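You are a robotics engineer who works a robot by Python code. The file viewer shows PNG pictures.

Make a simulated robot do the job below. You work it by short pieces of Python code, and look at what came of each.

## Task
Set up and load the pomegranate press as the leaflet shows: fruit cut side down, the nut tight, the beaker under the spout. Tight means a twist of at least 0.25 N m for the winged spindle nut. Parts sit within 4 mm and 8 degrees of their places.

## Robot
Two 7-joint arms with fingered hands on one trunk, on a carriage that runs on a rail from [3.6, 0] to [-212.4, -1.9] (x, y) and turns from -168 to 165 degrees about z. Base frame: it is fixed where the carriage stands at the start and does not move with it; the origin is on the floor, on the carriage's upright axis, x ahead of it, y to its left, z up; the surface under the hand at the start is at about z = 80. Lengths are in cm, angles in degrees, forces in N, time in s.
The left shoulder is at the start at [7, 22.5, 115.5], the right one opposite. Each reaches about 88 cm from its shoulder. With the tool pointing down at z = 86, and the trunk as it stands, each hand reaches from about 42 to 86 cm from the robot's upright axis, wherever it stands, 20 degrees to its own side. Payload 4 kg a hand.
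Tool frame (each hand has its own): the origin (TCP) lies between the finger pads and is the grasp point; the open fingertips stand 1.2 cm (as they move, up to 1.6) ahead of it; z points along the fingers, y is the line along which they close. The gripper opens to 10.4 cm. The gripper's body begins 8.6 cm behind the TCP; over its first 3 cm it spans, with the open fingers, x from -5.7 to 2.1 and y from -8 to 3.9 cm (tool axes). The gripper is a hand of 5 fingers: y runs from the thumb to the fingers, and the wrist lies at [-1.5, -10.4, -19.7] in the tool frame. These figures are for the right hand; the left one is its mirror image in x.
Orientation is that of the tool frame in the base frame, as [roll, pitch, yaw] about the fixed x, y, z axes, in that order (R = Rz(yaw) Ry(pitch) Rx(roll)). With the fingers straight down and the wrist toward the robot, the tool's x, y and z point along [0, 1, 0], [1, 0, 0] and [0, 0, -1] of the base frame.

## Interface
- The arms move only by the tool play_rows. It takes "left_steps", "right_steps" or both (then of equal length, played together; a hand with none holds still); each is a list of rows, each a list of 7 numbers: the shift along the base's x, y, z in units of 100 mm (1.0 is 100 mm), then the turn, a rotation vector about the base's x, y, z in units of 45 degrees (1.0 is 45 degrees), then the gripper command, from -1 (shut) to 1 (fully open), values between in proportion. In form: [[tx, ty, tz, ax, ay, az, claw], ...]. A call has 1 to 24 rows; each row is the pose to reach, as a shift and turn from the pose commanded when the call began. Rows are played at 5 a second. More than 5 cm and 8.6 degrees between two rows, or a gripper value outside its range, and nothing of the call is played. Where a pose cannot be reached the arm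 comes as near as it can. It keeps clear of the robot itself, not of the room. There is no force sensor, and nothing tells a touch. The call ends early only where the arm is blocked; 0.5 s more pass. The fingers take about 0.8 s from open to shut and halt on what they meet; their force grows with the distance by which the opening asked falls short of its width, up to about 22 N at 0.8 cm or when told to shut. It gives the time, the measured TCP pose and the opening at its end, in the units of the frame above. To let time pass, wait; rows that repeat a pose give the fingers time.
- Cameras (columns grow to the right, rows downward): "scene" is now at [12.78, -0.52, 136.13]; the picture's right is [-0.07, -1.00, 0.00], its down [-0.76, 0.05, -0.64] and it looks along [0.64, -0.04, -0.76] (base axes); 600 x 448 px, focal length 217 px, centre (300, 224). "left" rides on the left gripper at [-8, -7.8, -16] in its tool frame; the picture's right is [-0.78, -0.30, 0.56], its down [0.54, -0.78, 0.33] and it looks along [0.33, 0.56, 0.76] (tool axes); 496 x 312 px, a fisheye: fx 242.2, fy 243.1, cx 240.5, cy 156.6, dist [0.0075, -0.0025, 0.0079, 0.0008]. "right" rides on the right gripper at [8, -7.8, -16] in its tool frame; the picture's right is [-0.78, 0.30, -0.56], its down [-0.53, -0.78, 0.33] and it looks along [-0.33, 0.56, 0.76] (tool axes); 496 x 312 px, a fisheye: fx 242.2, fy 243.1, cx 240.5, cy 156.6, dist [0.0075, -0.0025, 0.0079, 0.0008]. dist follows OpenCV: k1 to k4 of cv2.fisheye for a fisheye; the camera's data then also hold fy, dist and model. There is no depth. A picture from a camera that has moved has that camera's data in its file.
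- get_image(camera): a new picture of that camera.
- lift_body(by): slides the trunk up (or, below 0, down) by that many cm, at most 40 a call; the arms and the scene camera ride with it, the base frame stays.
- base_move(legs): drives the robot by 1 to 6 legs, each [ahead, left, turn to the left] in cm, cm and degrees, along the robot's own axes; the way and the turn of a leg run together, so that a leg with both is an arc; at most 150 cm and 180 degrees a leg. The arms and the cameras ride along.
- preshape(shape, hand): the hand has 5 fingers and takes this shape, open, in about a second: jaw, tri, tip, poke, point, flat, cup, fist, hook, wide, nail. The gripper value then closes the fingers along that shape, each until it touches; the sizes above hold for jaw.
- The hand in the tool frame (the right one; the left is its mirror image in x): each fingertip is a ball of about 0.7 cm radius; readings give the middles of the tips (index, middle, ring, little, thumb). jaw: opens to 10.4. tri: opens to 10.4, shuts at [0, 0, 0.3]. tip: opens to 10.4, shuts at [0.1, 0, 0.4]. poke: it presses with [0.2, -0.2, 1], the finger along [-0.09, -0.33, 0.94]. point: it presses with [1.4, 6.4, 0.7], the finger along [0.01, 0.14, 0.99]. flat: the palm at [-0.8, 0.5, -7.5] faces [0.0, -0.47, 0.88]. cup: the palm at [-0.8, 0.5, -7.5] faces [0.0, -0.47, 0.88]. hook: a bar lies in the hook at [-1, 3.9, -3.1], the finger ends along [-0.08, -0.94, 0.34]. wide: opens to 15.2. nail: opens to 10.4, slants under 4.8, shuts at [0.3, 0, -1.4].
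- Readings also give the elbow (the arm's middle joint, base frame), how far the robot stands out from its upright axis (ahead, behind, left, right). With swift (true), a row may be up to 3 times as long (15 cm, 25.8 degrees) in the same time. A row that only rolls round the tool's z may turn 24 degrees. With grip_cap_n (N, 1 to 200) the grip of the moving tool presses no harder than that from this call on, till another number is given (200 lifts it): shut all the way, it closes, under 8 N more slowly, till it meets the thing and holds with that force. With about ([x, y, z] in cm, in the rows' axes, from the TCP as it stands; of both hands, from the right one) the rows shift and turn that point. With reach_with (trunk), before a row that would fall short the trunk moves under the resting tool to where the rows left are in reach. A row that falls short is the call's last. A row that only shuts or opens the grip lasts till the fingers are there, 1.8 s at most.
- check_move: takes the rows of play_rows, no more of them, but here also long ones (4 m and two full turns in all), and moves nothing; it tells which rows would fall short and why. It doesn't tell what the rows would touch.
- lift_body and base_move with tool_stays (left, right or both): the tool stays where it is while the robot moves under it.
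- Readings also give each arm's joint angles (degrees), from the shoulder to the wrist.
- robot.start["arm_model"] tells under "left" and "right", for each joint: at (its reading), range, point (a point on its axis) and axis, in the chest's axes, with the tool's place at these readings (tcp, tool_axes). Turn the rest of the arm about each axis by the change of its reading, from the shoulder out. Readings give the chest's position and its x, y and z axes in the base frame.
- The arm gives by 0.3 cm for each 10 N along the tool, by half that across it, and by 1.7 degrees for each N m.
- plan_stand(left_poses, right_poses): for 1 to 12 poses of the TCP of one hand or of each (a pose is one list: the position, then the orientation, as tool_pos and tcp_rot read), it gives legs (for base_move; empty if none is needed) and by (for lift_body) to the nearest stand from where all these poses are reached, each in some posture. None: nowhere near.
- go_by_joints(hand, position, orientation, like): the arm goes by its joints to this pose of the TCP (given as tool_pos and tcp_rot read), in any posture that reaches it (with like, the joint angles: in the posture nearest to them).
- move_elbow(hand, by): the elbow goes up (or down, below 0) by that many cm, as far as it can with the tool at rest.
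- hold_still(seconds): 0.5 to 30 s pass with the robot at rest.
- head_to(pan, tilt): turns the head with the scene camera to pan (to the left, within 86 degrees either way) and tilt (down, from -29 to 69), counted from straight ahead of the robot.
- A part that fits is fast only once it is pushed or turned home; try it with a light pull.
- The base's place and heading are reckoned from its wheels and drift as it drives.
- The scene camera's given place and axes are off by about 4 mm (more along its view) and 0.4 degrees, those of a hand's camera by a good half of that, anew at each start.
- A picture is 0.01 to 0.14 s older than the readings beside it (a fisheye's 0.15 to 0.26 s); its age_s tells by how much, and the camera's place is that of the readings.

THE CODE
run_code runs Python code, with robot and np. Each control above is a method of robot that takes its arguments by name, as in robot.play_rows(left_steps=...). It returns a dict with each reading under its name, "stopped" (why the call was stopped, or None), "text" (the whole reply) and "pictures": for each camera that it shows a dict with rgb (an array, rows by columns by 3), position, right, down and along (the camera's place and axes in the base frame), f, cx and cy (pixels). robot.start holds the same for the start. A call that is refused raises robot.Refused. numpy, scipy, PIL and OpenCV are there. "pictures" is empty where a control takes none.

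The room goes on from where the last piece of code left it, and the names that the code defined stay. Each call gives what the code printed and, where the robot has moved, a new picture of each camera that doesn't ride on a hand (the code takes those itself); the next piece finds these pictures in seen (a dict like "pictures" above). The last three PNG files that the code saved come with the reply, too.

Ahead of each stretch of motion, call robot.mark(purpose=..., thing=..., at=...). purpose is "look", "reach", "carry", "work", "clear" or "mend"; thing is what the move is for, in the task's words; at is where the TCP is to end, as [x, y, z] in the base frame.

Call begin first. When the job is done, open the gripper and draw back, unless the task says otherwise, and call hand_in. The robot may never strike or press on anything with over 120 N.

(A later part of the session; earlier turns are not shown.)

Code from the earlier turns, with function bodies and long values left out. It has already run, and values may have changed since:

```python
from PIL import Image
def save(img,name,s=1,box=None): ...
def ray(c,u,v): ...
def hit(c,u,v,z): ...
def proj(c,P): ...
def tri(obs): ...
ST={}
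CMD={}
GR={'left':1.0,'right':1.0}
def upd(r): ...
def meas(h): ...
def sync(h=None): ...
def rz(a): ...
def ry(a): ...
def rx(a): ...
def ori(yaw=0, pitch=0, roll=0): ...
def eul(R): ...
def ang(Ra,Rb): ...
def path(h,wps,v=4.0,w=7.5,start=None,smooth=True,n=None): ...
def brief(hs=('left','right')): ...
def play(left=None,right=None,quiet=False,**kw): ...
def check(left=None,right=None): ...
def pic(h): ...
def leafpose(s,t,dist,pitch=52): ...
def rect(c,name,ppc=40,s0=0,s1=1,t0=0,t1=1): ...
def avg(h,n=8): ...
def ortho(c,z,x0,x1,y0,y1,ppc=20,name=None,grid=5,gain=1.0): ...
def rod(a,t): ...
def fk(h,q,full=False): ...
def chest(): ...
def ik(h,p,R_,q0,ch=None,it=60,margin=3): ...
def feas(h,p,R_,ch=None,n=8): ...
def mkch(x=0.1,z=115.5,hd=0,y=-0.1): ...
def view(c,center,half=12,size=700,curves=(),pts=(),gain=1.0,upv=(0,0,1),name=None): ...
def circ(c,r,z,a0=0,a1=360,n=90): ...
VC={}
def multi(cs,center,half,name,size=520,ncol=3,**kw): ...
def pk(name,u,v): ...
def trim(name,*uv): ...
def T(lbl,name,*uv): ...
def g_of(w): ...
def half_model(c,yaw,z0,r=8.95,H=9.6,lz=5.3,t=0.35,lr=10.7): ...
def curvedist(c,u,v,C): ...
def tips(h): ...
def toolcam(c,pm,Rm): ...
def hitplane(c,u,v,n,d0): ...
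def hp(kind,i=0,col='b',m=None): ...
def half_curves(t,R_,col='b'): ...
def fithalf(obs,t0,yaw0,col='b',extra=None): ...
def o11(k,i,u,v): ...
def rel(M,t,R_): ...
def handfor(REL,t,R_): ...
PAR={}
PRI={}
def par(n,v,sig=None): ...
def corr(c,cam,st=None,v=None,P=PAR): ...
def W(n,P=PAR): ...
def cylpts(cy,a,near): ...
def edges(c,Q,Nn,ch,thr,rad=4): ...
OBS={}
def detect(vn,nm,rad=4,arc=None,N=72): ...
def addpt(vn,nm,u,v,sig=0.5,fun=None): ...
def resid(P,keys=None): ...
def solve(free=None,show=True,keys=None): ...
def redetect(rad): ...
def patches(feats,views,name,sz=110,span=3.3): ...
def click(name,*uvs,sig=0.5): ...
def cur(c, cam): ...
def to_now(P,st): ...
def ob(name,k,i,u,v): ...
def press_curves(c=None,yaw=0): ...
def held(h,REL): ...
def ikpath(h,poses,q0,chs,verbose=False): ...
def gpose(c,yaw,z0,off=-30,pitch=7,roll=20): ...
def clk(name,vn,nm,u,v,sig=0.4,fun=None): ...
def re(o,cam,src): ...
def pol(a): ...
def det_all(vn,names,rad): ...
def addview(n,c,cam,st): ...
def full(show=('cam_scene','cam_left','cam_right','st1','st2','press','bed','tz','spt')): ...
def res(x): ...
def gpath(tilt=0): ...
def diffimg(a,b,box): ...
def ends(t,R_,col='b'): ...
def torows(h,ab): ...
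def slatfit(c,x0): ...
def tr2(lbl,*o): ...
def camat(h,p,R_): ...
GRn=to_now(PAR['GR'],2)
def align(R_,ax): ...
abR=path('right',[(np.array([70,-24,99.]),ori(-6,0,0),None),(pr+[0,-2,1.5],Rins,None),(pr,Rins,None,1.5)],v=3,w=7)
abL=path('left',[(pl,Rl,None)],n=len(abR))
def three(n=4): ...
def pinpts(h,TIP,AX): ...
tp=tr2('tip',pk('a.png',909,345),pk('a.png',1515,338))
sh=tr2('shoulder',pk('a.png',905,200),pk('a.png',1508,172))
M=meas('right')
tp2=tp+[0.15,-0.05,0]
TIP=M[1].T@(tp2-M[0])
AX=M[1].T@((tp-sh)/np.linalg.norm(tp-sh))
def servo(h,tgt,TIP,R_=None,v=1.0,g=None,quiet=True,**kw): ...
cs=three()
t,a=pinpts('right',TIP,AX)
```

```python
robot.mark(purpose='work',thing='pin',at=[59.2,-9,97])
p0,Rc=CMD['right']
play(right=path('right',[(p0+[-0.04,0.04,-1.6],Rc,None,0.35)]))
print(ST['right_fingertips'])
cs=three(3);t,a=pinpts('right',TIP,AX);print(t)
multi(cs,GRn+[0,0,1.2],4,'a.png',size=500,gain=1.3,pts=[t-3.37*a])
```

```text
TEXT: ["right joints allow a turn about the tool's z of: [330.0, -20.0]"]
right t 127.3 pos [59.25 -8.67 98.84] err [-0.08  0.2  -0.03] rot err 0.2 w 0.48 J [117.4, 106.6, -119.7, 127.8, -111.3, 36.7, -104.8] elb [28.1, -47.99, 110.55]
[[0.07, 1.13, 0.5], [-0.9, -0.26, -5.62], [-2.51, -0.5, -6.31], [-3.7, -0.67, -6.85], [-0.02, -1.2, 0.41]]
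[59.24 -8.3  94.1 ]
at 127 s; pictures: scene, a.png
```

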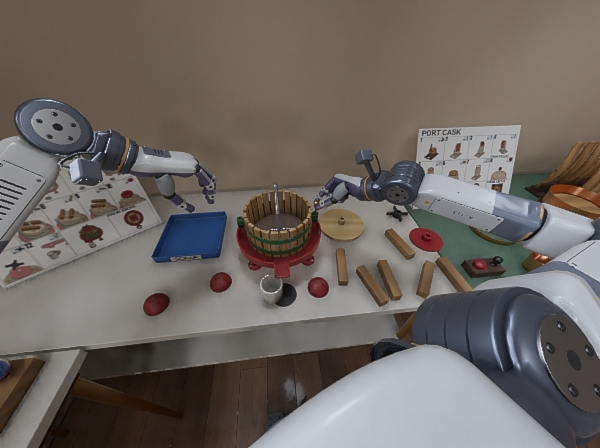

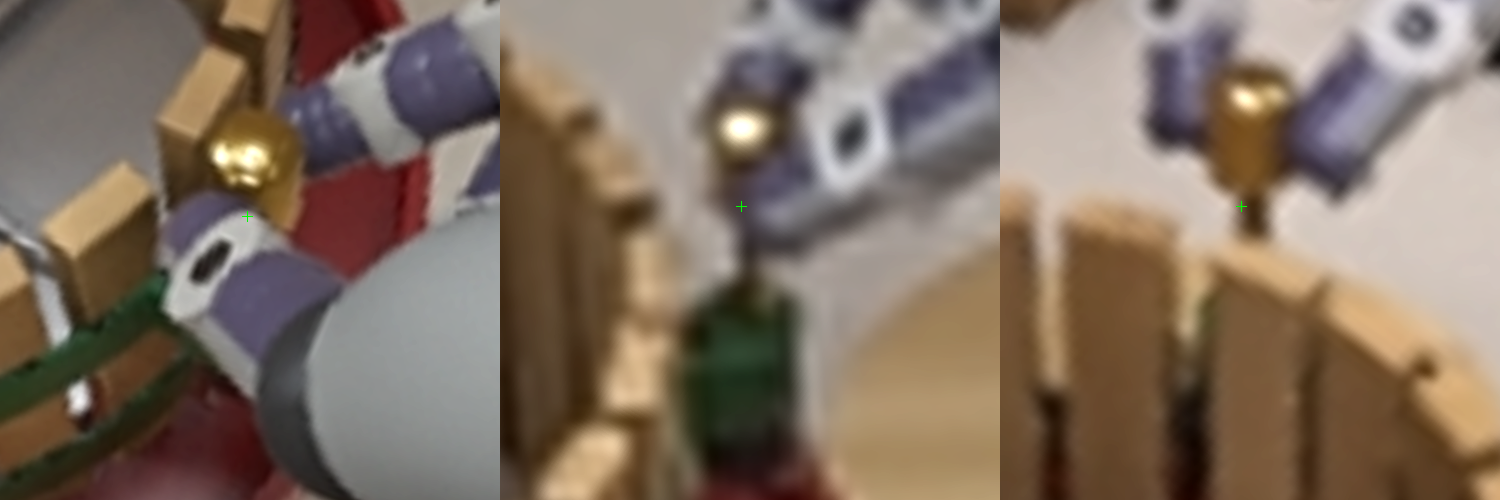

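```python
p0,Rc=CMD['right']
play(right=path('right',[(p0+[0,0,-2.05],Rc,None,0.35)]))
print(ST['right_fingertips'])
cs=three(3);t,a=pinpts('right',TIP,AX);print(t)
multi(cs,GRn+[0,0,0],4,'a.png',size=500,gain=1.3,pts=[t-3.37*a])
```

```text
TEXT: ["right joints allow a turn about the tool's z of: [330.0, -10.0]"]
right t 128.8 pos [59.15 -8.62 96.95] err [-0.18  0.25  0.13] rot err 0.2 w 0.47 J [115.8, 106.4, -122.5, 127.5, -115.1, 33.2, -102.9] elb [27.38, -48.27, 110.93]
[[0.07, 1.13, 0.5], [-0.9, -0.26, -5.62], [-2.51, -0.5, -6.31], [-3.7, -0.67, -6.85], [-0.02, -1.2, 0.41]]
[59.14 -8.25 92.21]
at 129 s; pictures: scene, a.png
```

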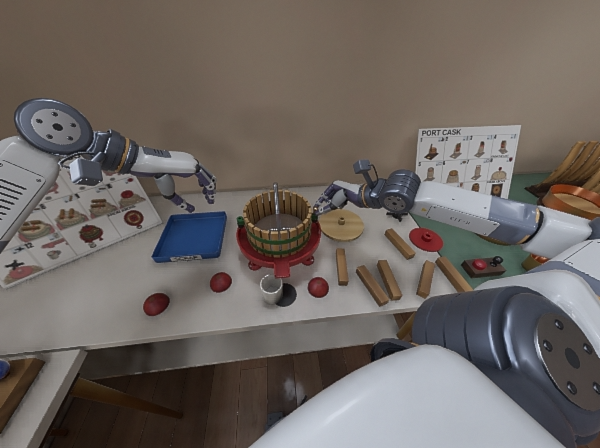

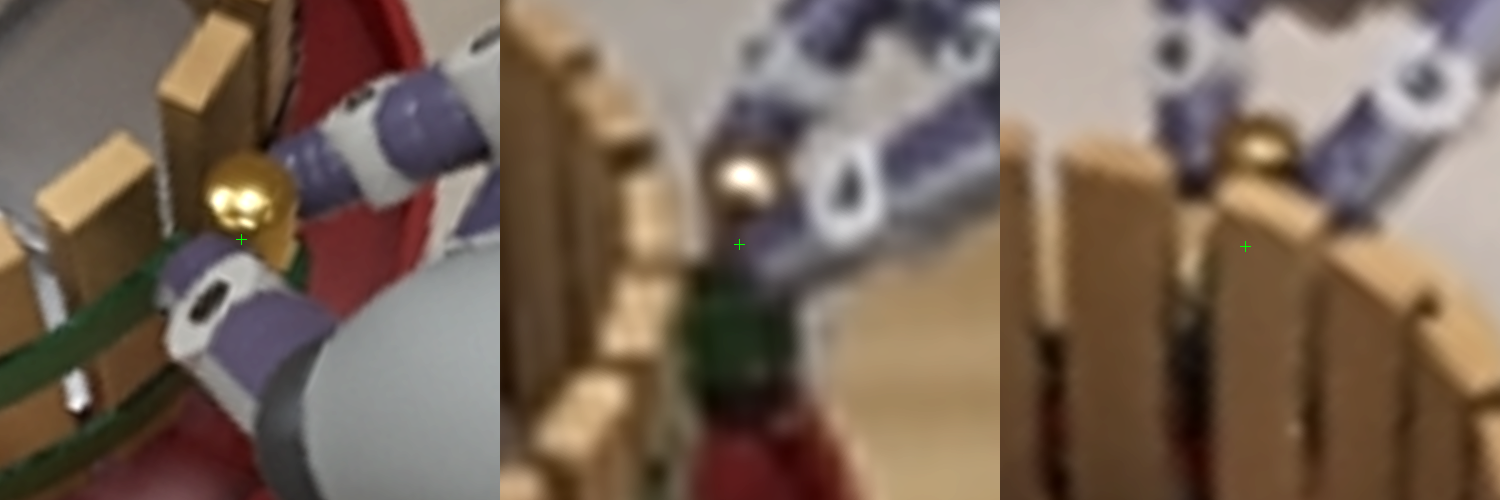

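```python
p0,Rc=CMD['right']
play(right=path('right',[(p0+[0,0,-0.8],Rc,None,0.27)]))
print(ST['right_fingertips']);c1=three(3);print(pinpts('right',TIP,AX)[0])
play(right=path('right',[(p0+[0,0,0.35],Rc,None,0.4)]))
print(ST['right_fingertips']);c2=three(3);print(pinpts('right',TIP,AX)[0])
multi(c1+c2,GRn+[0,0,0],4,'a.png',size=450,gain=1.3)
```

```text
TEXT: ["right joints allow a turn about the tool's z of: [330.0, -10.0]"]
right t 129.9 pos [59.13 -8.75 96.31] err [-0.2   0.12  0.29] rot err 0.4 w 0.58 J [115.3, 106.3, -123.3, 127.4, -116.8, 32.0, -102.1] elb [27.91, -48.24, 110.97]
[[0.08, 1.14, 0.54], [-0.93, -0.29, -5.7], [-2.51, -0.5, -6.43], [-3.65, -0.68, -6.93], [0.13, -1.23, 0.21]]
[59.16 -8.38 91.57]
TEXT: ["right joints allow a turn about the tool's z of: [330.0, -10.0]"]
right t 131.0 pos [59.27 -8.7  97.29] err [-0.06  0.17  0.12] rot err 0.2 w 0.65 J [118.1, 106.7, -123.8, 127.6, -114.9, 34.5, -103.5] elb [27.77, -48.28, 110.59]
[[0.08, 1.14, 0.54], [-0.85, -0.22, -5.83], [-2.54, -0.55, -6.53], [-3.65, -0.68, -6.93], [-0.04, -1.27, 0.3]]
[59.27 -8.35 92.55]
at 131 s; pictures: scene, a.png
```

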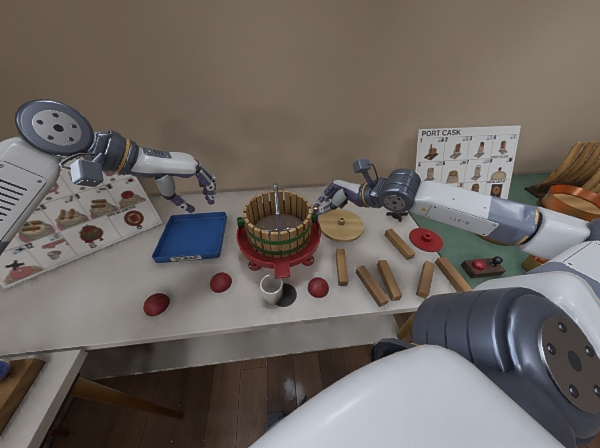

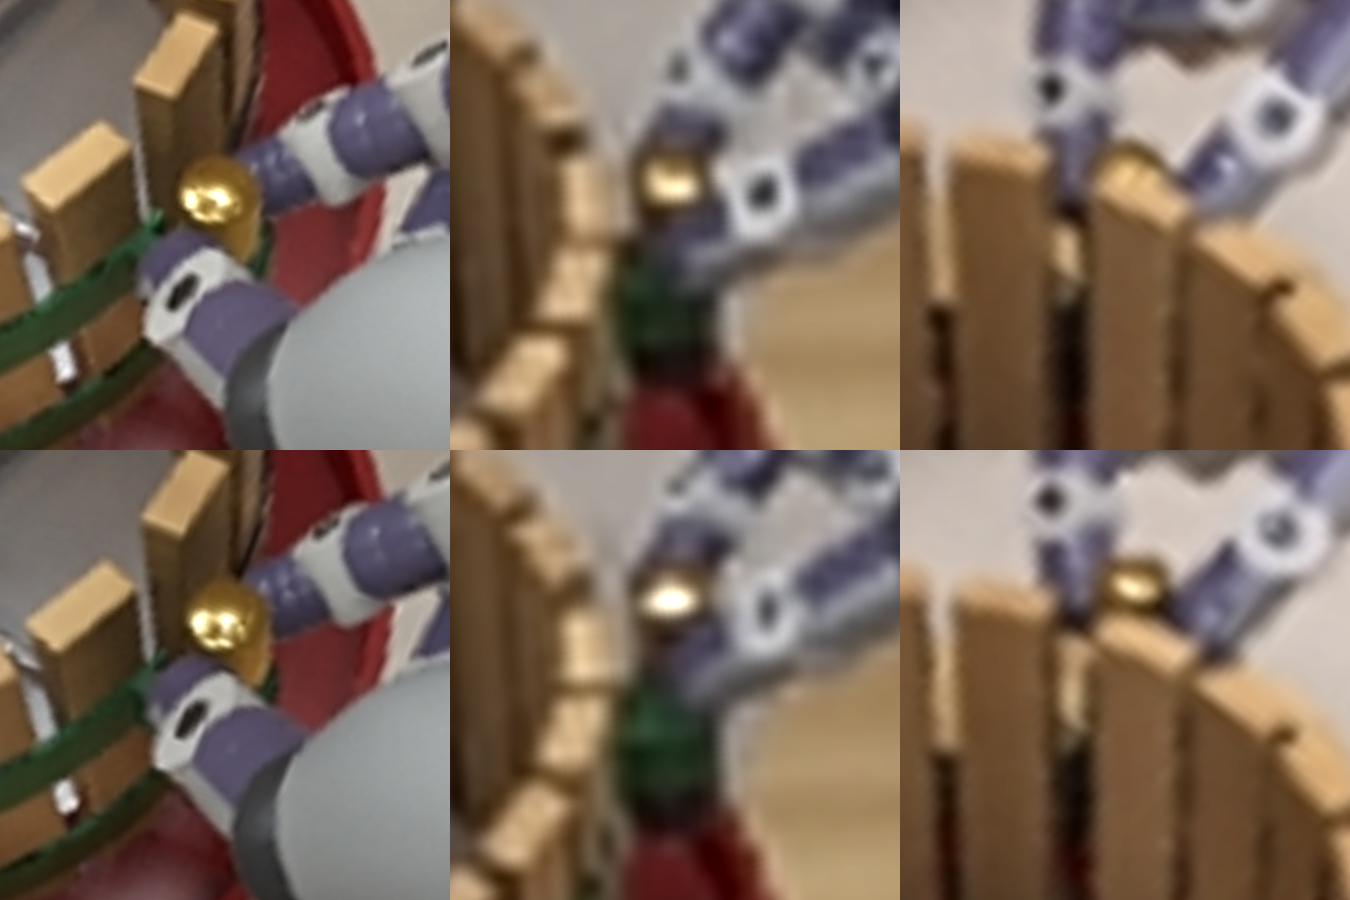

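```python
play(right=path('right',[(p0+[0,0,-0.8],Rc,None,0.5),(p0+[0,0,-1.6],Rc,None,0.27)]))
print(ST['right_fingertips']);c1=three(3);print(pinpts('right',TIP,AX)[0])
multi(c1,GRn+[0,0,0],4,'a.png',size=450,gain=1.3)
```

```text
TEXT: ["right joints allow a turn about the tool's z of: [330.0, -10.0]"]
right t 132.6 pos [59.07 -8.82 96.21] err [-0.26  0.05  0.99] rot err 0.7 w 0.85 J [115.7, 106.3, -124.9, 126.8, -117.5, 30.6, -102.1] elb [27.71, -48.35, 111.16]
[[0.12, 1.06, 0.3], [-0.81, -0.23, -5.77], [-2.54, -0.55, -6.53], [-3.65, -0.68, -6.93], [0.26, -1.09, 0.25]]
[59.12 -8.42 91.48]
at 133 s; pictures: scene, a.png
```

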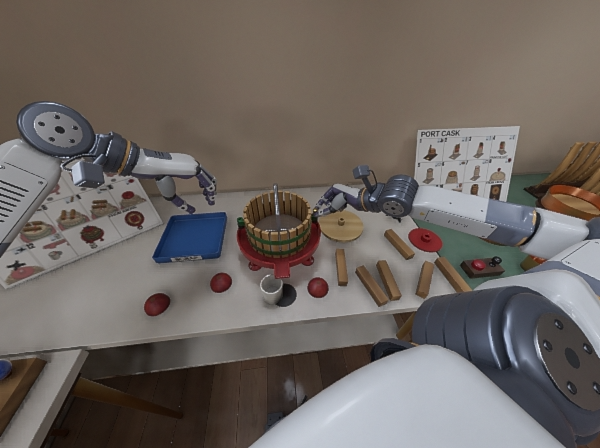

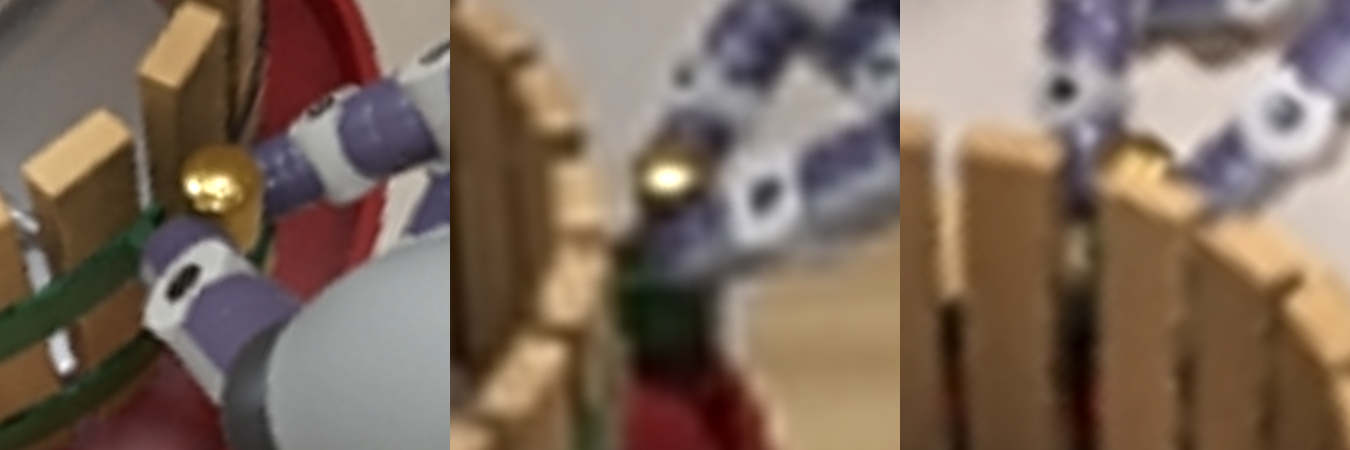

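```python
pz=p0+[-0.1,0,-0.65]
robot.mark(purpose='clear',thing='pin',at=[66,-20,104])
play(right=[(p0+[0,0,-1.1],Rc,-1),(pz,Rc,-1)],grip_cap_n=3,quiet=True)
play(right=[(pz,Rc,g_of(3.0))],quiet=True)
print(ST['right_fingertips'])
ab=path('right',[(pz+[0,-2.5,3],Rc,None,1.4),(np.array([67,-20,104.]),ori(0,4,20),None)],v=3)
play(right=ab,grip_cap_n=200)
cs=three(3)
multi(cs,GRn+[0,0,0],4,'a.png',size=450,gain=1.3)
```

```text
TEXT: ["right joints allow a turn about the tool's z of: [330.0, -10.0]"]
TEXT: ["right joints allow a turn about the tool's z of: [330.0, -10.0]"]
[[0.07, 2.23, 0.4], [-0.9, -0.37, -4.77], [-2.46, -0.75, -5.5], [-3.74, -0.75, -6.19], [-0.01, -2.28, 0.35]]
TEXT: ["right joints allow a turn about the tool's z of: [320.0, -20.0]"]
right t 136.8 pos [ 66.93 -19.76 104.06] err [-0.07  0.24  0.06] rot err 0.2 w 3.02 J [113.1, 100.1, -98.8, 112.0, -103.7, 61.9, -130.0] elb [30.85, -47.33, 113.11]
at 137 s; pictures: scene, a.png
```

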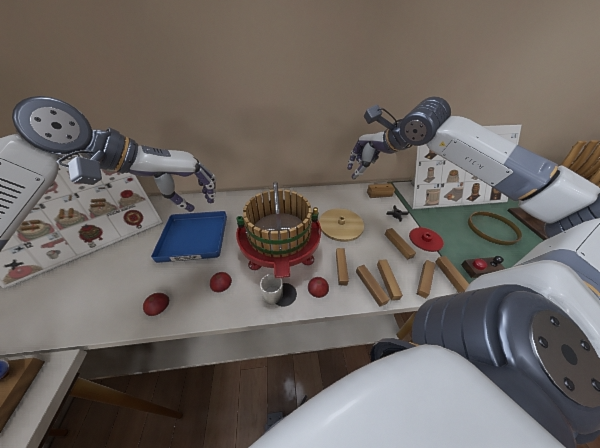

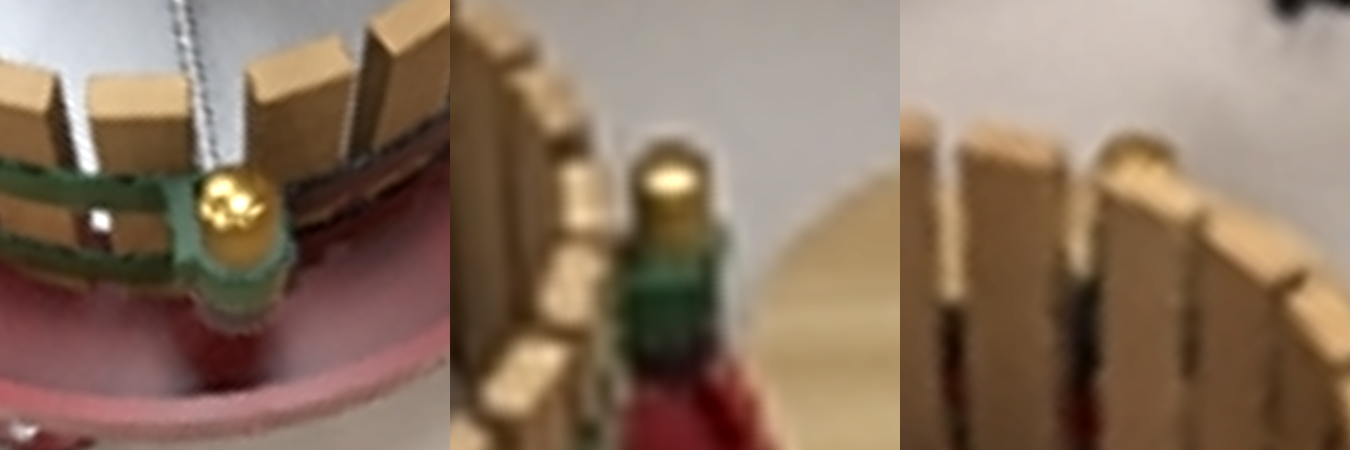

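```python
robot.mark(purpose='reach',thing='second pin',at=[90.4,-44.8,80.9])
r=robot.preshape(shape='poke',hand='right');upd(r);GR['right']=1.0
print(ST['right_fingertips'],ST['right_gripper_width'])
Rk=ori(-5,8,-12)
for x in(0,3.4):
  for z in(115.5,106):
    q,e=ik('right',[90.4,-44.8,80.9],Rk,ST['right_joint angles'],mkch(x=x,z=z,hd=29.5,y=0));print(x,z,q.round(),round(e,2))
print(robot.plan_stand(right_poses=[[90.4,-44.8,80.9,*eul(Rk)],[88,-30,80.9,*eul(Rk)]])['text'])
cs=three(3)
p=meas('right')[0]
multi(cs,p+[0,0,4],8,'a.png',size=500,gain=1.3,pts=tips('right'))
```

```text
[[0.09, 0.52, 0.44], [-0.94, -0.32, -4.57], [-2.55, -0.7, -5.01], [-3.86, -0.87, -5.6], [0.97, 0.19, -3.91]] 0.0
0 115.5 [  70.   60. -101.   24.  -90.   22. -169.] 1.85
0 106 [  90.   66. -115.   33.  -90.   31. -169.] 1.18
3.4 115.5 [  75.   66. -111.   34.  -85.   22. -169.] 0.07
3.4 106 [  94.   73. -115.   44.  -96.   33. -166.] 0.02
legs: [[3.19, -1.78, 0.0], [0.0, 0.0, 15.0]]
by: -10.0
at 138 s; pictures: scene, a.png
```

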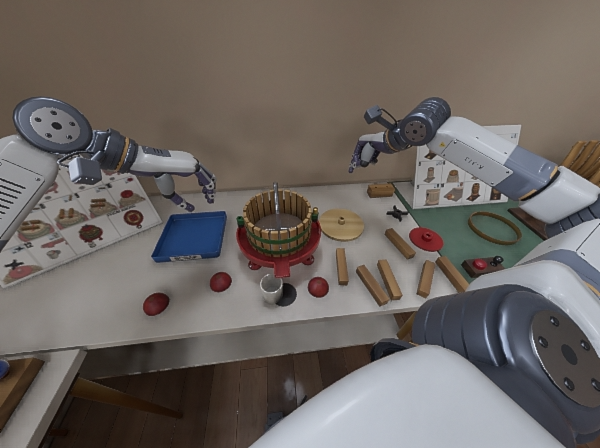

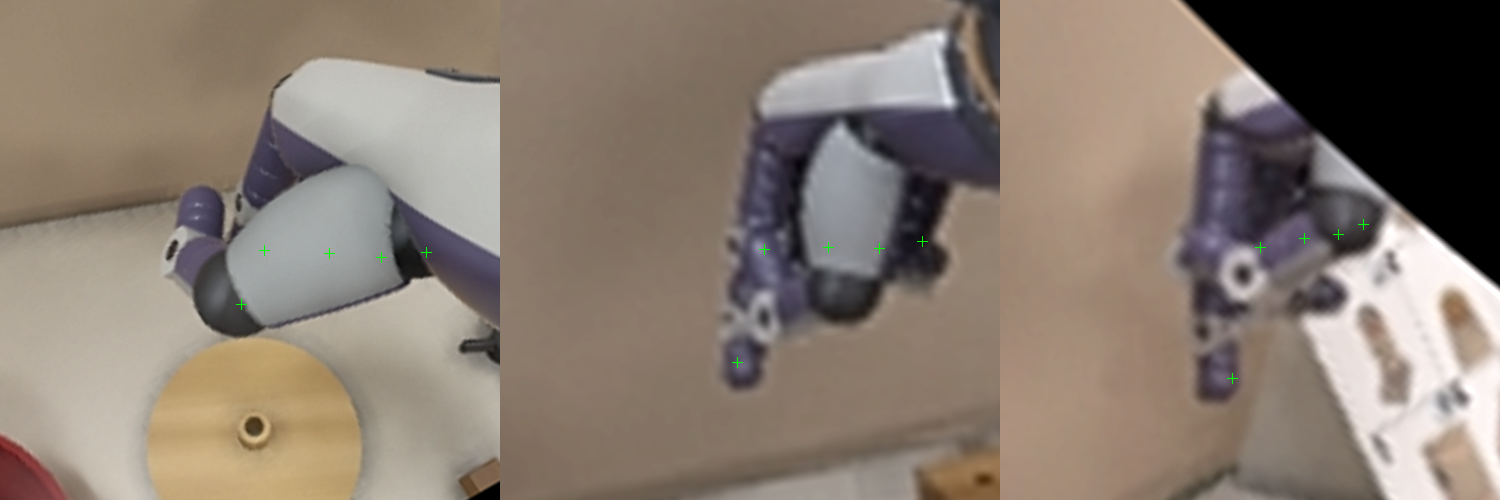

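```python
M=meas('right')
def tl(lbl,*uv):
    P,res=trim('a.png',*uv);q=M[1].T@(P-M[0]);print(lbl,q,np.abs(res).max());return q
tl('tip',(741,368),(1216,381));tl('thIP',(765,315),(1243,273),(173,247));tl('thMCP',(843,292),(1347,213),(228,295));tl('thtip',(202,203),(1185,258));tl('curl',(925,258),(1326,296))
```

```text
tip [-0.5   1.28  0.85] 0.7
thIP [ 2.32 -0.25 -2.78] 24.2
thMCP [ 1.79 -3.08 -5.16] 26.3
thtip [ 2.34  2.28 -3.13] 3.9
curl [-6.36  1.48 -3.39] 2.3
at 138 s; pictures: none, as the robot has not moved
```

```python
r=robot.base_move(legs=[[2.85,-1.6,0]],tool_stays='both');upd(r);print(r['stopped'],ST['robot x, y, heading'])
r=robot.lift_body(by=-9,tool_stays='both');upd(r);print(r['stopped'],ST['chest position']);brief();sync()
print(ST['right_fingertips'])
par('st3',PAR['st2'],[.4,.2,.3])
S22=avg('scene',4);L28=avg('left',4);R18=avg('right',4)
addview('S22',S22,'scene',3);addview('L28',L28,'left',3);addview('R18',R18,'right',3)
for rad in(5,2.5):
    det_all('S22','disc coaster plate',rad);det_all('R18','disc',rad);det_all('L28','coaster',rad)
    solve(free=['st3','v_S22','v_R18','v_L28'],keys=[k for k in OBS if k[0] in('S22','L28','R18')])
p=meas('right')[0]
multi([cur(R18,'right'),cur(S22,'scene'),cur(L28,'left')],p+[0,0,4],8,'a.png',size=500,gain=1.3,pts=tips('right'))
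```

```text
None [3.22, -0.14, 29.6]
None [3.24, -0.06, 106.21]
left t 142.3 pos [ 51.98  18.83 107.12] err [-0.02 -0.17  0.12] rot err 0.2 w 2.71 J [87.6, 12.8, -52.3, 81.1, 100.2, -82.9, -22.0] elb [24.36, 44.66, 106.0]
right t 142.3 pos [ 66.86 -19.88 103.98] err [-0.14  0.12 -0.02] rot err 0.2 w 0.0 J [117.9, 98.3, -86.7, 113.5, -97.9, 77.9, -129.7] elb [34.67, -46.56, 104.86]
[[0.16, -0.04, 0.23], [-0.9, -0.48, -4.67], [-2.5, -0.66, -5.49], [-3.77, -0.92, -6.15], [0.47, -0.31, -4.03]]
st3 [ 0.02 -0.01 -0.02] +- [0.06 0.09 0.09]
st3 [ 0.02 -0.05 -0.01] +- [0.06 0.09 0.09]
at 142 s; pictures: scene, a.png
```

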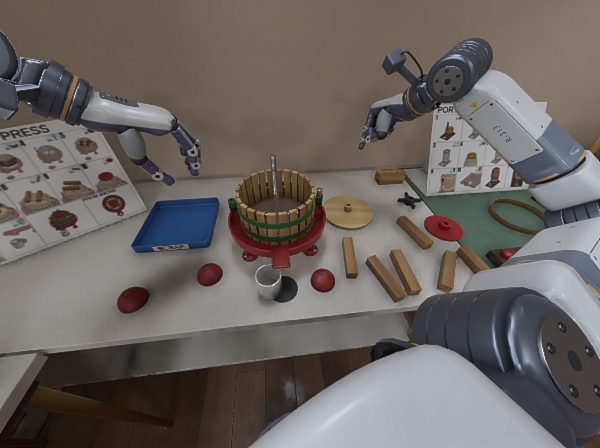

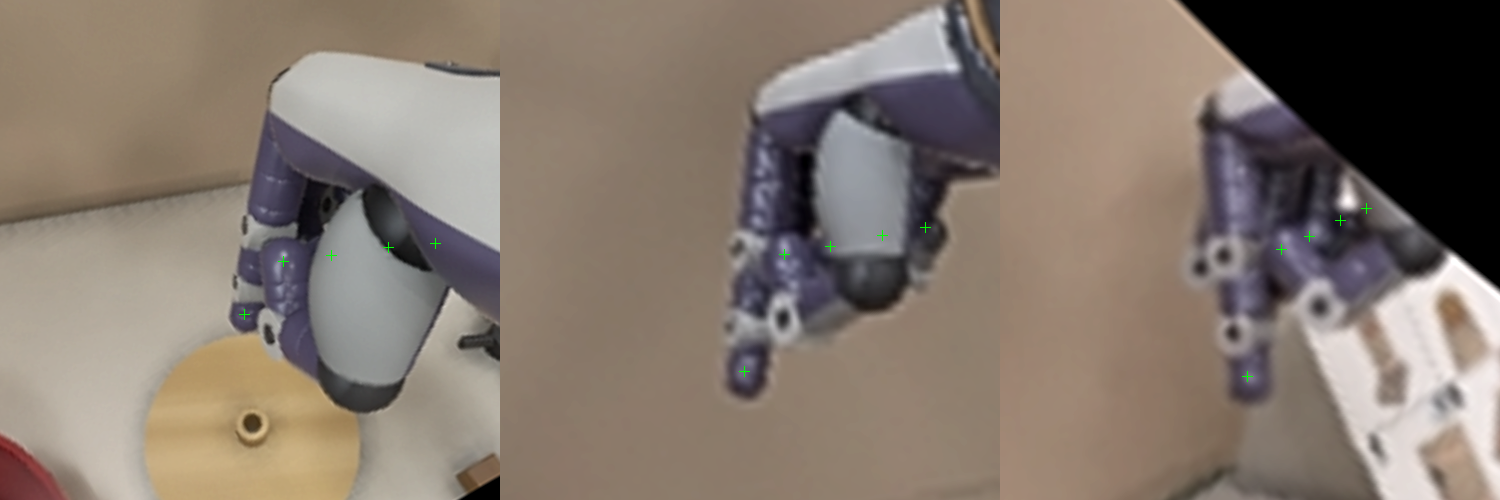

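```python
M=meas('right')
tl('tip',(746,375),(1249,381),(245,315));tl('thIP side',(783,318),(1321,305),(268,335));tl('thMCP',(873,280),(1417,252),(362,378));tl('idxPIP side',(737,247),(1224,255));tl('idxDIP side',(730,327),(1231,331))
tcl=toolcam(VC['a.png'][2]['src'],*M)
print('mid PIP side',hitplane(tcl,*pk('a.png',1200,267)[1:],[1,0,0],-0.3))
print('thumb lowest',hitplane(tcl,*pk('a.png',1328,330)[1:],[1,0,0],-0.3))
```

```text
tip [ 0.05 -0.05  0.37] 0.6
thIP side [ 0.85 -2.26 -2.58] 1.4
thMCP [-0.26 -4.59 -5.  ] 0.5
idxPIP side [ 1.31  1.23 -3.43] 0.2
idxDIP side [ 0.97  0.46 -1.04] 0.2
mid PIP side [-0.3   2.93 -2.83]
thumb lowest [-0.3  -2.27 -1.84]
at 142 s; pictures: none, as the robot has not moved
```

```python
r=robot.preshape(shape='jaw',hand='right');upd(r);GR['right']=1.0
IDX=np.array([0.6,5.8,0.35])
Rk=ori(-4,0,-15)
fs=np.array([90.2,-44.9,80.65])
pk0=fs-Rk@IDX
print(pk0)
ab=path('right',[(pk0+[-4,4,12],Rk,1),(pk0+[0,0,5.5],Rk,1,2.5)])
r=check(right=ab+path('right',[(pk0,Rk,1),(pk0+[0,11,0],Rk,1)],start=ab[-1]))
if 'every row' in r['text']:
    play(right=ab);print(tips('right'))
    R19=avg('right',5)
    multi([cur(R19,'right')],[89,-42,82],7,'a.png',size=700,gain=1.3,pts=list(tips('right')))
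```

```text
[ 84.38 -44.98  81.14]
16 rows: every row is in reach
right fingertips at the last pose, as now bent (base frame): [[90.0, -34.0, 80.6], [89.5, -35.4, 81.0], [89.2, -36.9, 81.6], [88.9, -37.9, 83.6], [78.7, -33.5, 80.9]]
TEXT: ["right joints allow a turn about the tool's z of: [90.0, 0.0]"]
right t 146.1 pos [ 84.34 -45.1   86.61] err [-0.04 -0.12 -0.03] rot err 0.4 w 10.3 J [92.9, 83.5, -94.0, 60.5, -111.5, 55.4, -167.4] elb [42.09, -42.44, 106.17]
[[ 90.18 -44.95  86.22]
 [ 90.22 -46.62  86.56]
 [ 90.08 -48.1   87.37]
 [ 89.74 -49.02  89.43]
 [ 78.33 -44.74  86.27]]
at 146 s; pictures: scene, a.png
```

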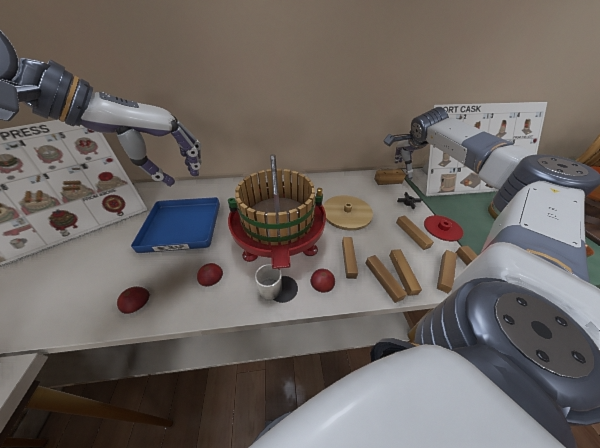

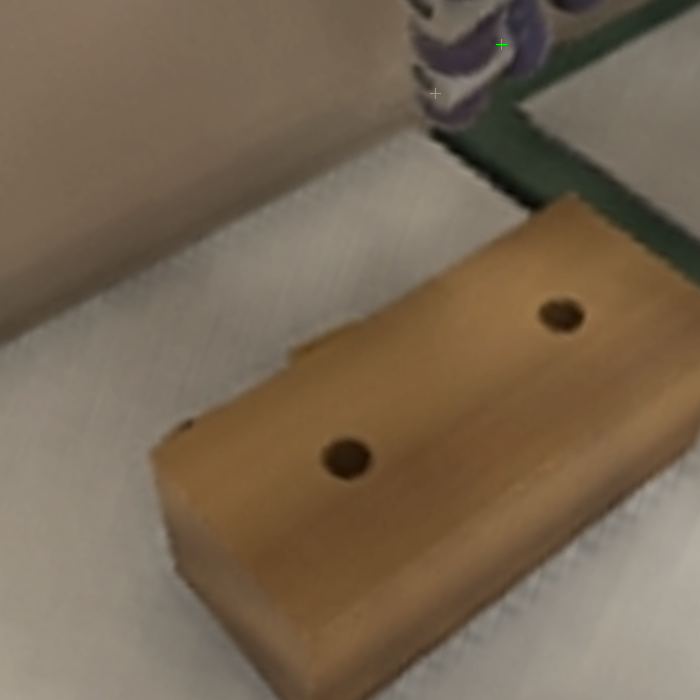

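```python
play(right=path('right',[(pk0+[0,0,1.5],Rk,None,1.6),(pk0,Rk,None,0.75)]));print(tips('right'))
e=meas('right')[0]-pk0
if np.abs(e).max()<0.45:
    robot.mark(purpose='work',thing='second pin',at=list(pk0+[0,11,0]))
    play(right=path('right',[(pk0+[0,4.5,0],Rk,None,0.6)]));print(tips('right')[0])
    R20=avg('right',4)
    multi([cur(R20,'right')],[89,-38,81],7,'a.png',size=600,gain=1.3,pts=list(tips('right')))
```

```text
TEXT: ["right joints allow a turn about the tool's z of: [90.0, 0.0]"]
right t 147.6 pos [ 84.48 -44.98  81.2 ] err [0.1  0.   0.06] rot err 0.3 w 10.3 J [86.1, 82.6, -96.7, 59.6, -110.0, 47.3, -163.3] elb [42.37, -42.18, 105.9]
[[ 90.15 -44.91  80.67]
 [ 90.36 -46.52  81.14]
 [ 90.21 -47.99  81.96]
 [ 89.88 -48.9   84.02]
 [ 78.47 -44.61  80.87]]
TEXT: ["right joints allow a turn about the tool's z of: [90.0, -10.0]"]
right t 149.6 pos [ 84.36 -40.52  81.08] err [-0.02 -0.04 -0.06] rot err 0.3 w 10.22 J [86.1, 81.6, -96.1, 66.1, -115.9, 50.8, -154.5] elb [42.88, -41.72, 105.68]
[ 90.25 -40.49  80.66]
at 150 s; pictures: scene, a.png
```

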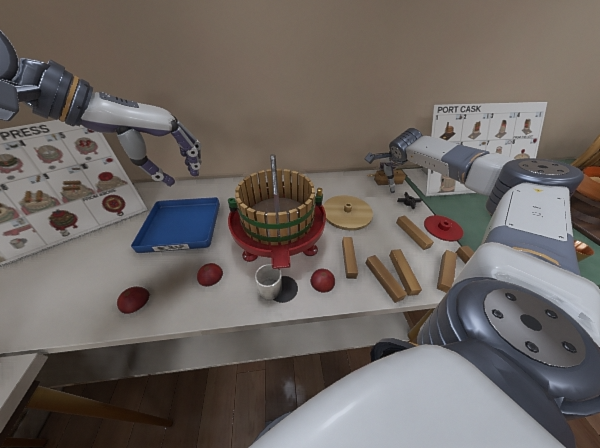

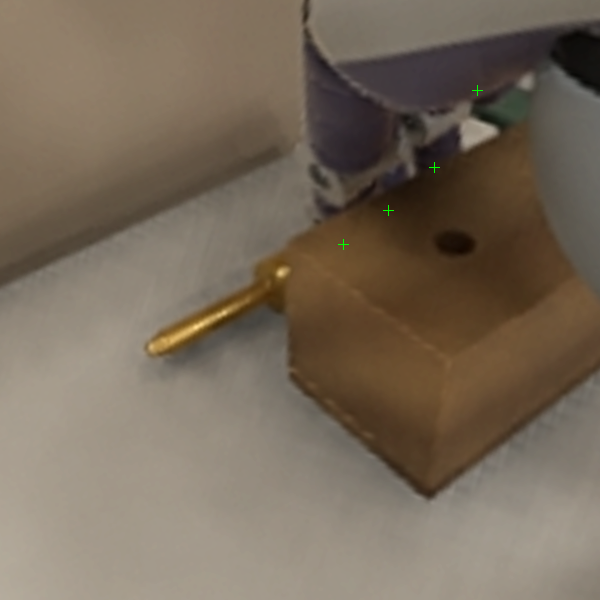

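```python
print(hit(*pk('a.png',146,352),80.45),hit(*pk('a.png',268,290),80.45))
play(right=path('right',[(pk0+[-0.05,8.5,0],Rk,None,0.6)]));print(tips('right')[0])
R20=avg('right',4)
ortho(cur(R20,'right'),80.45,84,96,-40,-24,40,'a.png',grid=2,gain=1.3)
```

```text
[ 90.36 -34.57  80.45] [ 90.27 -38.04  80.45]
TEXT: ["right joints allow a turn about the tool's z of: [100.0, -10.0]"]
right t 151.5 pos [ 84.38 -36.49  81.  ] err [ 0.05 -0.01 -0.14] rot err 0.3 w 10.22 J [86.0, 80.1, -95.5, 70.6, -119.9, 54.1, -148.0] elb [43.6, -41.21, 105.64]
[ 90.27 -36.46  80.58]
at 152 s; pictures: scene, a.png
```

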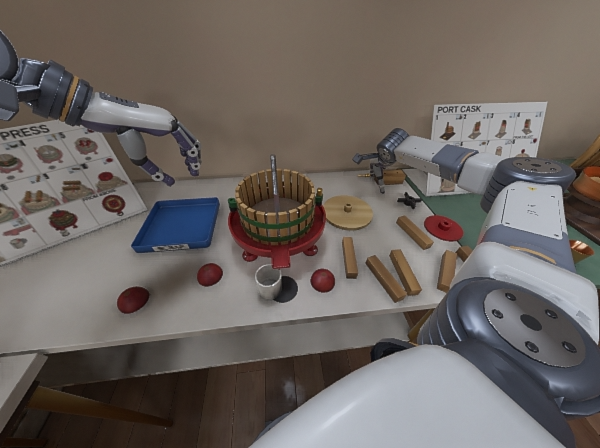

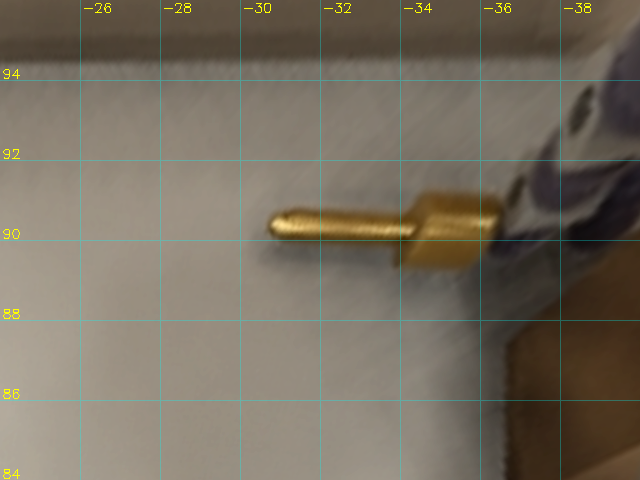

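```python
play(right=path('right',[(pk0+[-0.1,14.8,0],Rk,None,0.8)]));print(tips('right')[0])
R20=avg('right',4)
robot.mark(purpose='reach',thing='second pin',at=[90,-28.5,81])
p0=CMD['right'][0]
Rq=ori(0,6,32)
play(right=path('right',[(p0+[0,-0.6,1.5],Rk,None,1.0),(np.array([84.5,-31,88.]),ori(-2,3,5),None,2.5)]))
R21=avg('right',4)
r=robot.preshape(shape='tip',hand='right');upd(r);GR['right']=1.0
Image.fromarray(np.hstack([ortho(cur(c,'right'),80.45,84,96,-34,-20,40,grid=2,gain=1.3) for c in(R20,R21)])).save('a.png')
```

```text
TEXT: ["right joints allow a turn about the tool's z of: [100.0, -20.0]"]
right t 153.6 pos [ 84.38 -30.13  81.05] err [ 0.1   0.05 -0.09] rot err 0.3 w 10.22 J [85.7, 75.9, -94.7, 75.4, -124.6, 59.4, -139.4] elb [45.08, -39.48, 105.32]
[ 90.27 -30.1   80.63]
TEXT: ["right joints allow a turn about the tool's z of: [110.0, -10.0]"]
right t 155.2 pos [ 84.51 -30.99  87.99] err [ 0.01  0.01 -0.01] rot err 0.2 w 10.22 J [88.7, 83.8, -87.5, 73.6, -102.9, 52.4, -153.2] elb [41.9, -42.31, 106.2]
at 156 s; pictures: scene, a.png
```

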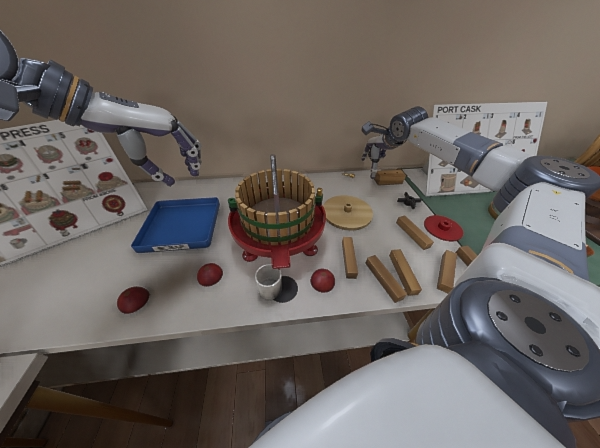

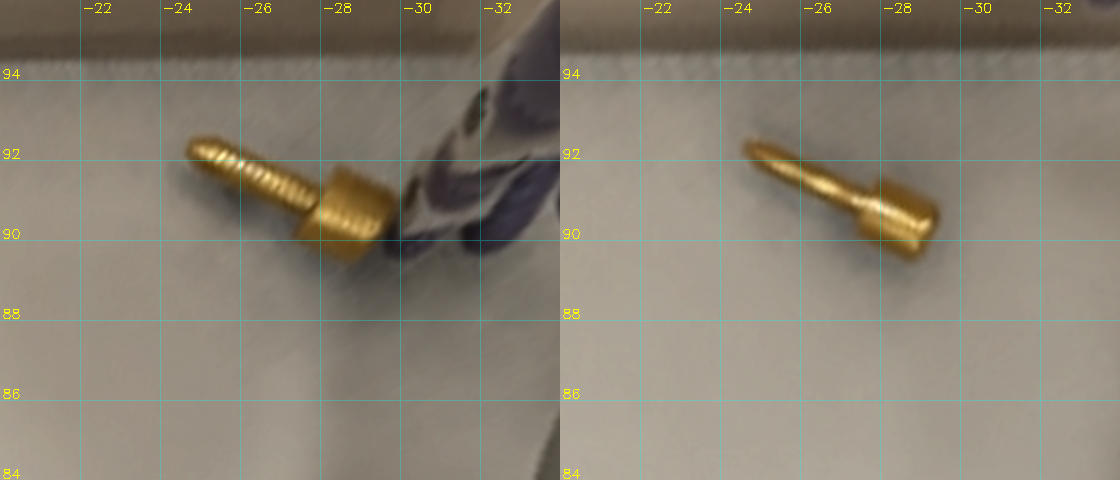

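```python
def capsules(h,q,ch=None,shape='tip'):
    cp,cR=ch or chest();p,R_,pts,axs=fk(h,q,True);p=cp+cR@p;R_=cR@R_;pts=cp+pts@cR.T
    s=np.array([1 if h=='right' else -1,1,1]);t=lambda v:p+R_@(np.array(v)*s)
    C=[(pts[1],pts[3],6),(pts[3],pts[5],4.6),(pts[5],pts[5],5.5),(pts[5],t([-1.5,-.5,-9.5]),4.0),(t([8,-7.8,-17]),t([8,-7.8,-17]),2.6),(t([0,2.8,-8.4]),t([0,2.8,-3.2]),1),(t([0,2.8,-3.2]),t([0,1.2,.4]),.85),(t([0,-4.5,-8]),t([0,-4,-5]),1.4),(t([0,-4,-5]),t([0,-1.2,.3]),.95),(t([-1.5,1.3,-4.6]),t([-3.5,1,-5.4]),2.3)]
    return C
def segd(a,b,c,d):
    s=np.linspace(0,1,40)[:,None];A=a+(b-a)*s;v=d-c;n=v@v
    tt=np.clip(((A-c)@v)/n,0,1)[:,None] if n>1e-9 else 0*s
    return np.linalg.norm(A-(c+v*tt),axis=1).min()
def vis(campos,P,C): return min(segd(np.array(campos,float),np.array(P,float),a,b)-r for a,b,r in C)
GLn=to_now(PAR['GL'],3)
scp=S22['position']
for z in(106.2,118,132):
  for hd_ in(-10,10,30,50):
    Ri=ori(hd_,0,-62);pi=GLn+[0,0,4.6]
    ch=(np.array([3.24,-0.06,z]),chest()[1])
    seq=path('right',[(np.array([72,-10,108.]),ori(-10,0,0),None),(pi+[0,0,8],Ri,None),(pi,Ri,None)])
    o=ikpath('right',[(a[0],a[1]) for a in seq],ST['right_joint angles'],[ch]*len(seq));q=o[-1,:7]
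    C=capsules('right',q,ch)
    print(z,hd_,q.round(),'err %.1f'%o[:,7].max(),'elb',C[1][0].round(),'wr',C[1][1].round(),'scene vis %.1f'%vis(scp+[0,0,z-106.2],GLn,C),'left vis',[round(vis(c,GLn,C),1) for c in([60,42,120],[66,36,118],[45,45,100],[60,22,130])])
```

```text
106.2 -10 [ 124.  -10. -144.   68.  -76.  112. -118.] err 0.9 elb [ 42.   4. 124.] wr [ 52.  31. 111.] scene vis 2.1 left vis [np.float64(-1.4), np.float64(-1.3), np.float64(2.3), np.float64(-1.0)]
106.2 10 [ 127.   -1. -132.   86.  -93.  108. -118.] err 0.0 elb [ 44.  -1. 125.] wr [ 46.  28. 111.] scene vis 2.0 left vis [np.float64(-0.3), np.float64(0.1), np.float64(1.6), np.float64(-1.6)]
106.2 30 [ 125.   10. -122.  103. -111.  106. -122.] err 0.0 elb [ 47.  -6. 125.] wr [ 42.  22. 111.] scene vis 2.0 left vis [np.float64(0.8), np.float64(0.7), np.float64(3.7), np.float64(-1.2)]
106.2 50 [ 122.   22. -116.  118. -128.  101. -131.] err 0.0 elb [ 50. -12. 123.] wr [ 40.  16. 111.] scene vis -0.2 left vis [np.float64(1.1), np.float64(1.4), np.float64(3.7), np.float64(-0.3)]
118 -10 [ 110.   -9. -142.   66.  -82.  110. -108.] err 0.0 elb [ 45.   5. 128.] wr [ 52.  31. 111.] scene vis 1.5 left vis [np.float64(-1.4), np.float64(-1.3), np.float64(2.3), np.float64(-1.0)]
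118 10 [ 112.   -1. -133.   85. -100.  107. -108.] err 0.0 elb [ 47.   2. 129.] wr [ 46.  28. 111.] scene vis 1.5 left vis [np.float64(-0.3), np.float64(0.1), np.float64(1.6), np.float64(-1.6)]
118 30 [ 110.    8. -126.  102. -120.  107. -112.] err 0.0 elb [ 50.  -3. 128.] wr [ 42.  22. 111.] scene vis 1.3 left vis [np.float64(0.8), np.float64(0.7), np.float64(3.7), np.float64(-1.2)]
118 50 [ 107.   19. -122.  117. -141.  103. -121.] err 0.0 elb [ 53.  -9. 127.] wr [ 40.  16. 111.] scene vis -2.3 left vis [np.float64(1.2), np.float64(1.4), np.float64(3.7), np.float64(-0.3)]
132 -10 [  88.   -9. -139.   53.  -96.  109. -104.] err 0.0 elb [ 46.   6. 130.] wr [ 52.  31. 111.] scene vis 0.9 left vis [np.float64(-1.4), np.float64(-1.3), np.float64(2.3), np.float64(-1.0)]
132 10 [  91.   -3. -133.   74. -113.  107. -103.] err 0.0 elb [ 48.   3. 131.] wr [ 46.  28. 111.] scene vis 0.9 left vis [np.float64(-0.3), np.float64(0.1), np.float64(1.6), np.float64(-1.6)]
132 30 [  90.    6. -129.   91. -134.  106. -107.] err 0.0 elb [ 51.  -1. 131.] wr [ 42.  22. 111.] scene vis 0.3 left vis [np.float64(0.8), np.float64(0.7), np.float64(3.7), np.float64(-1.2)]
132 50 [  89.   15. -129.  106. -154.  102. -114.] err 0.0 elb [ 53.  -6. 130.] wr [ 40.  16. 111.] scene vis -4.2 left vis [np.float64(1.2), np.float64(1.4), np.float64(3.7), np.float64(-0.3)]
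at 156 s; pictures: none, as the robot has not moved
```

```python
p2h=np.array([90.5,-28.45,80.45]);p2t=np.array([92.35,-24.6,80.45])
Rq=ori(-25.6,2,29)
gq=np.array([90.45,-28.55,80.62])-0.35*Rq[:,2]
ab=path('right',[(gq+[-2.5,0,6.5],ori(-15,2,18),g_of(4.5)),(gq+[-0.2,-0.3,3],Rq,g_of(2.8),1.5)])
r=check(right=ab+path('right',[(gq,Rq,None)],start=ab[-1]))
if 'every row' in r['text']:
    play(right=ab);print(ST['right_fingertips'],tips('right')[[0,4]])
    R22=avg('right',4)
    multi([cur(R22,'right')],[90.5,-28,81.5],5,'a.png',size=600,gain=1.3,pts=[p2h,p2t,*tips('right')[[0,4]]])
```

```text
7 rows: every row is in reach
right fingertips at the last pose, as now bent (base frame): [[95.7, -31.0, 80.8], [88.7, -31.1, 84.4], [87.5, -32.4, 84.0], [86.9, -33.5, 84.0], [85.0, -25.9, 80.5]]
TEXT: ["right joints allow a turn about the tool's z of: [70.0, -10.0]"]
right t 157.8 pos [ 90.2  -28.93  83.91] err [ 0.03  0.07 -0.02] rot err 0.2 w 3.15 J [81.3, 77.9, -91.2, 63.4, -99.2, 33.9, -122.9] elb [44.39, -40.04, 105.17]
[[0.15, 1.67, 0.39], [-0.97, -0.45, -4.87], [-2.45, -0.67, -5.63], [-3.58, -0.75, -6.26], [0.07, -2.02, 0.31]] [[ 91.85 -29.37  83.71]
 [ 88.48 -27.87  83.6 ]]
at 158 s; pictures: scene, a.png
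```

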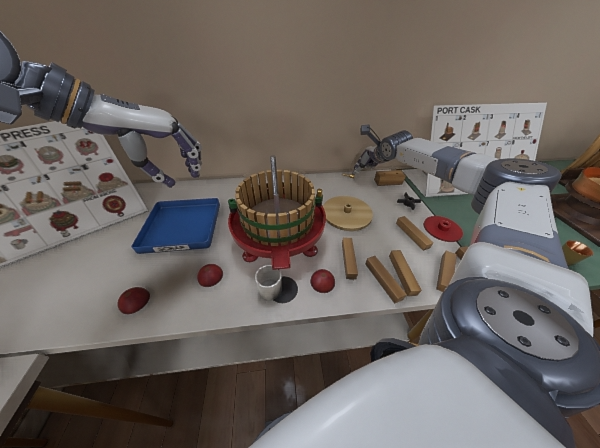

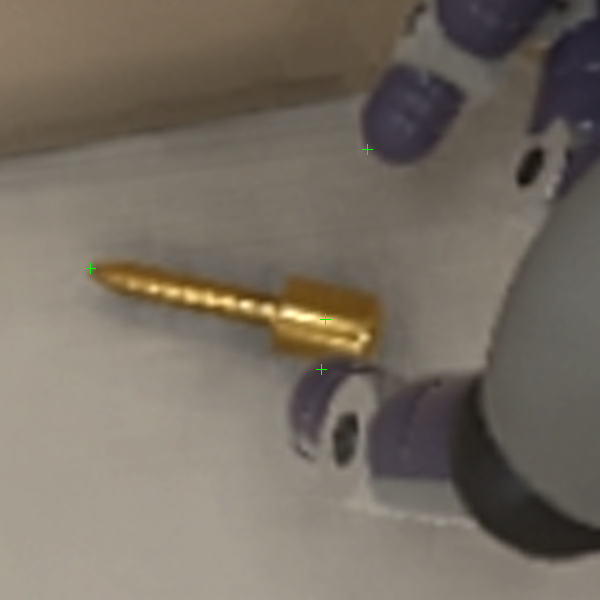

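```python
gq=gq+[0.03,0,-0.05]
play(right=path('right',[(gq+[0,0,1.2],Rq,None,1.0),(gq,Rq,None,0.6)]))
print(tips('right')[[0,4]])
play(right=[(gq,Rq,-1)]*4,grip_cap_n=10)
print(tips('right')[[0,4]],ST['right_fingertips'])
R23=avg('right',3);Mg=meas('right')
multi([cur(R23,'right')],[90.8,-27.5,80.8],4,'a.png',size=500,gain=1.3,pts=[p2h,p2t,*tips('right')[[0,4]]])
```

```text
TEXT: ["right joints allow a turn about the tool's z of: [70.0, -10.0]"]
right t 159.0 pos [ 90.3  -28.77  81.37] err [-0.1  -0.07  0.49] rot err 0.4 w 2.71 J [78.0, 76.5, -91.8, 61.8, -98.6, 30.0, -122.1] elb [44.99, -39.84, 104.68]
[[ 92.29 -29.52  81.12]
 [ 88.47 -27.64  81.08]]
TEXT: ["right joints allow a turn about the tool's z of: [70.0, -10.0]"]
right t 161.3 pos [ 90.33 -28.65  81.3 ] err [-0.07  0.05  0.42] rot err 0.3 w 0.55 J [78.0, 76.4, -91.9, 61.9, -98.7, 30.0, -121.9] elb [45.17, -39.51, 104.62]
[[ 91.29 -28.74  81.09]
 [ 89.38 -27.8   81.12]] [[0.17, 0.9, 0.38], [-0.9, -0.35, -5.65], [-2.61, -0.63, -6.42], [-3.67, -0.59, -6.93], [0.24, -1.23, 0.29]]
at 161 s; pictures: scene, a.png
```

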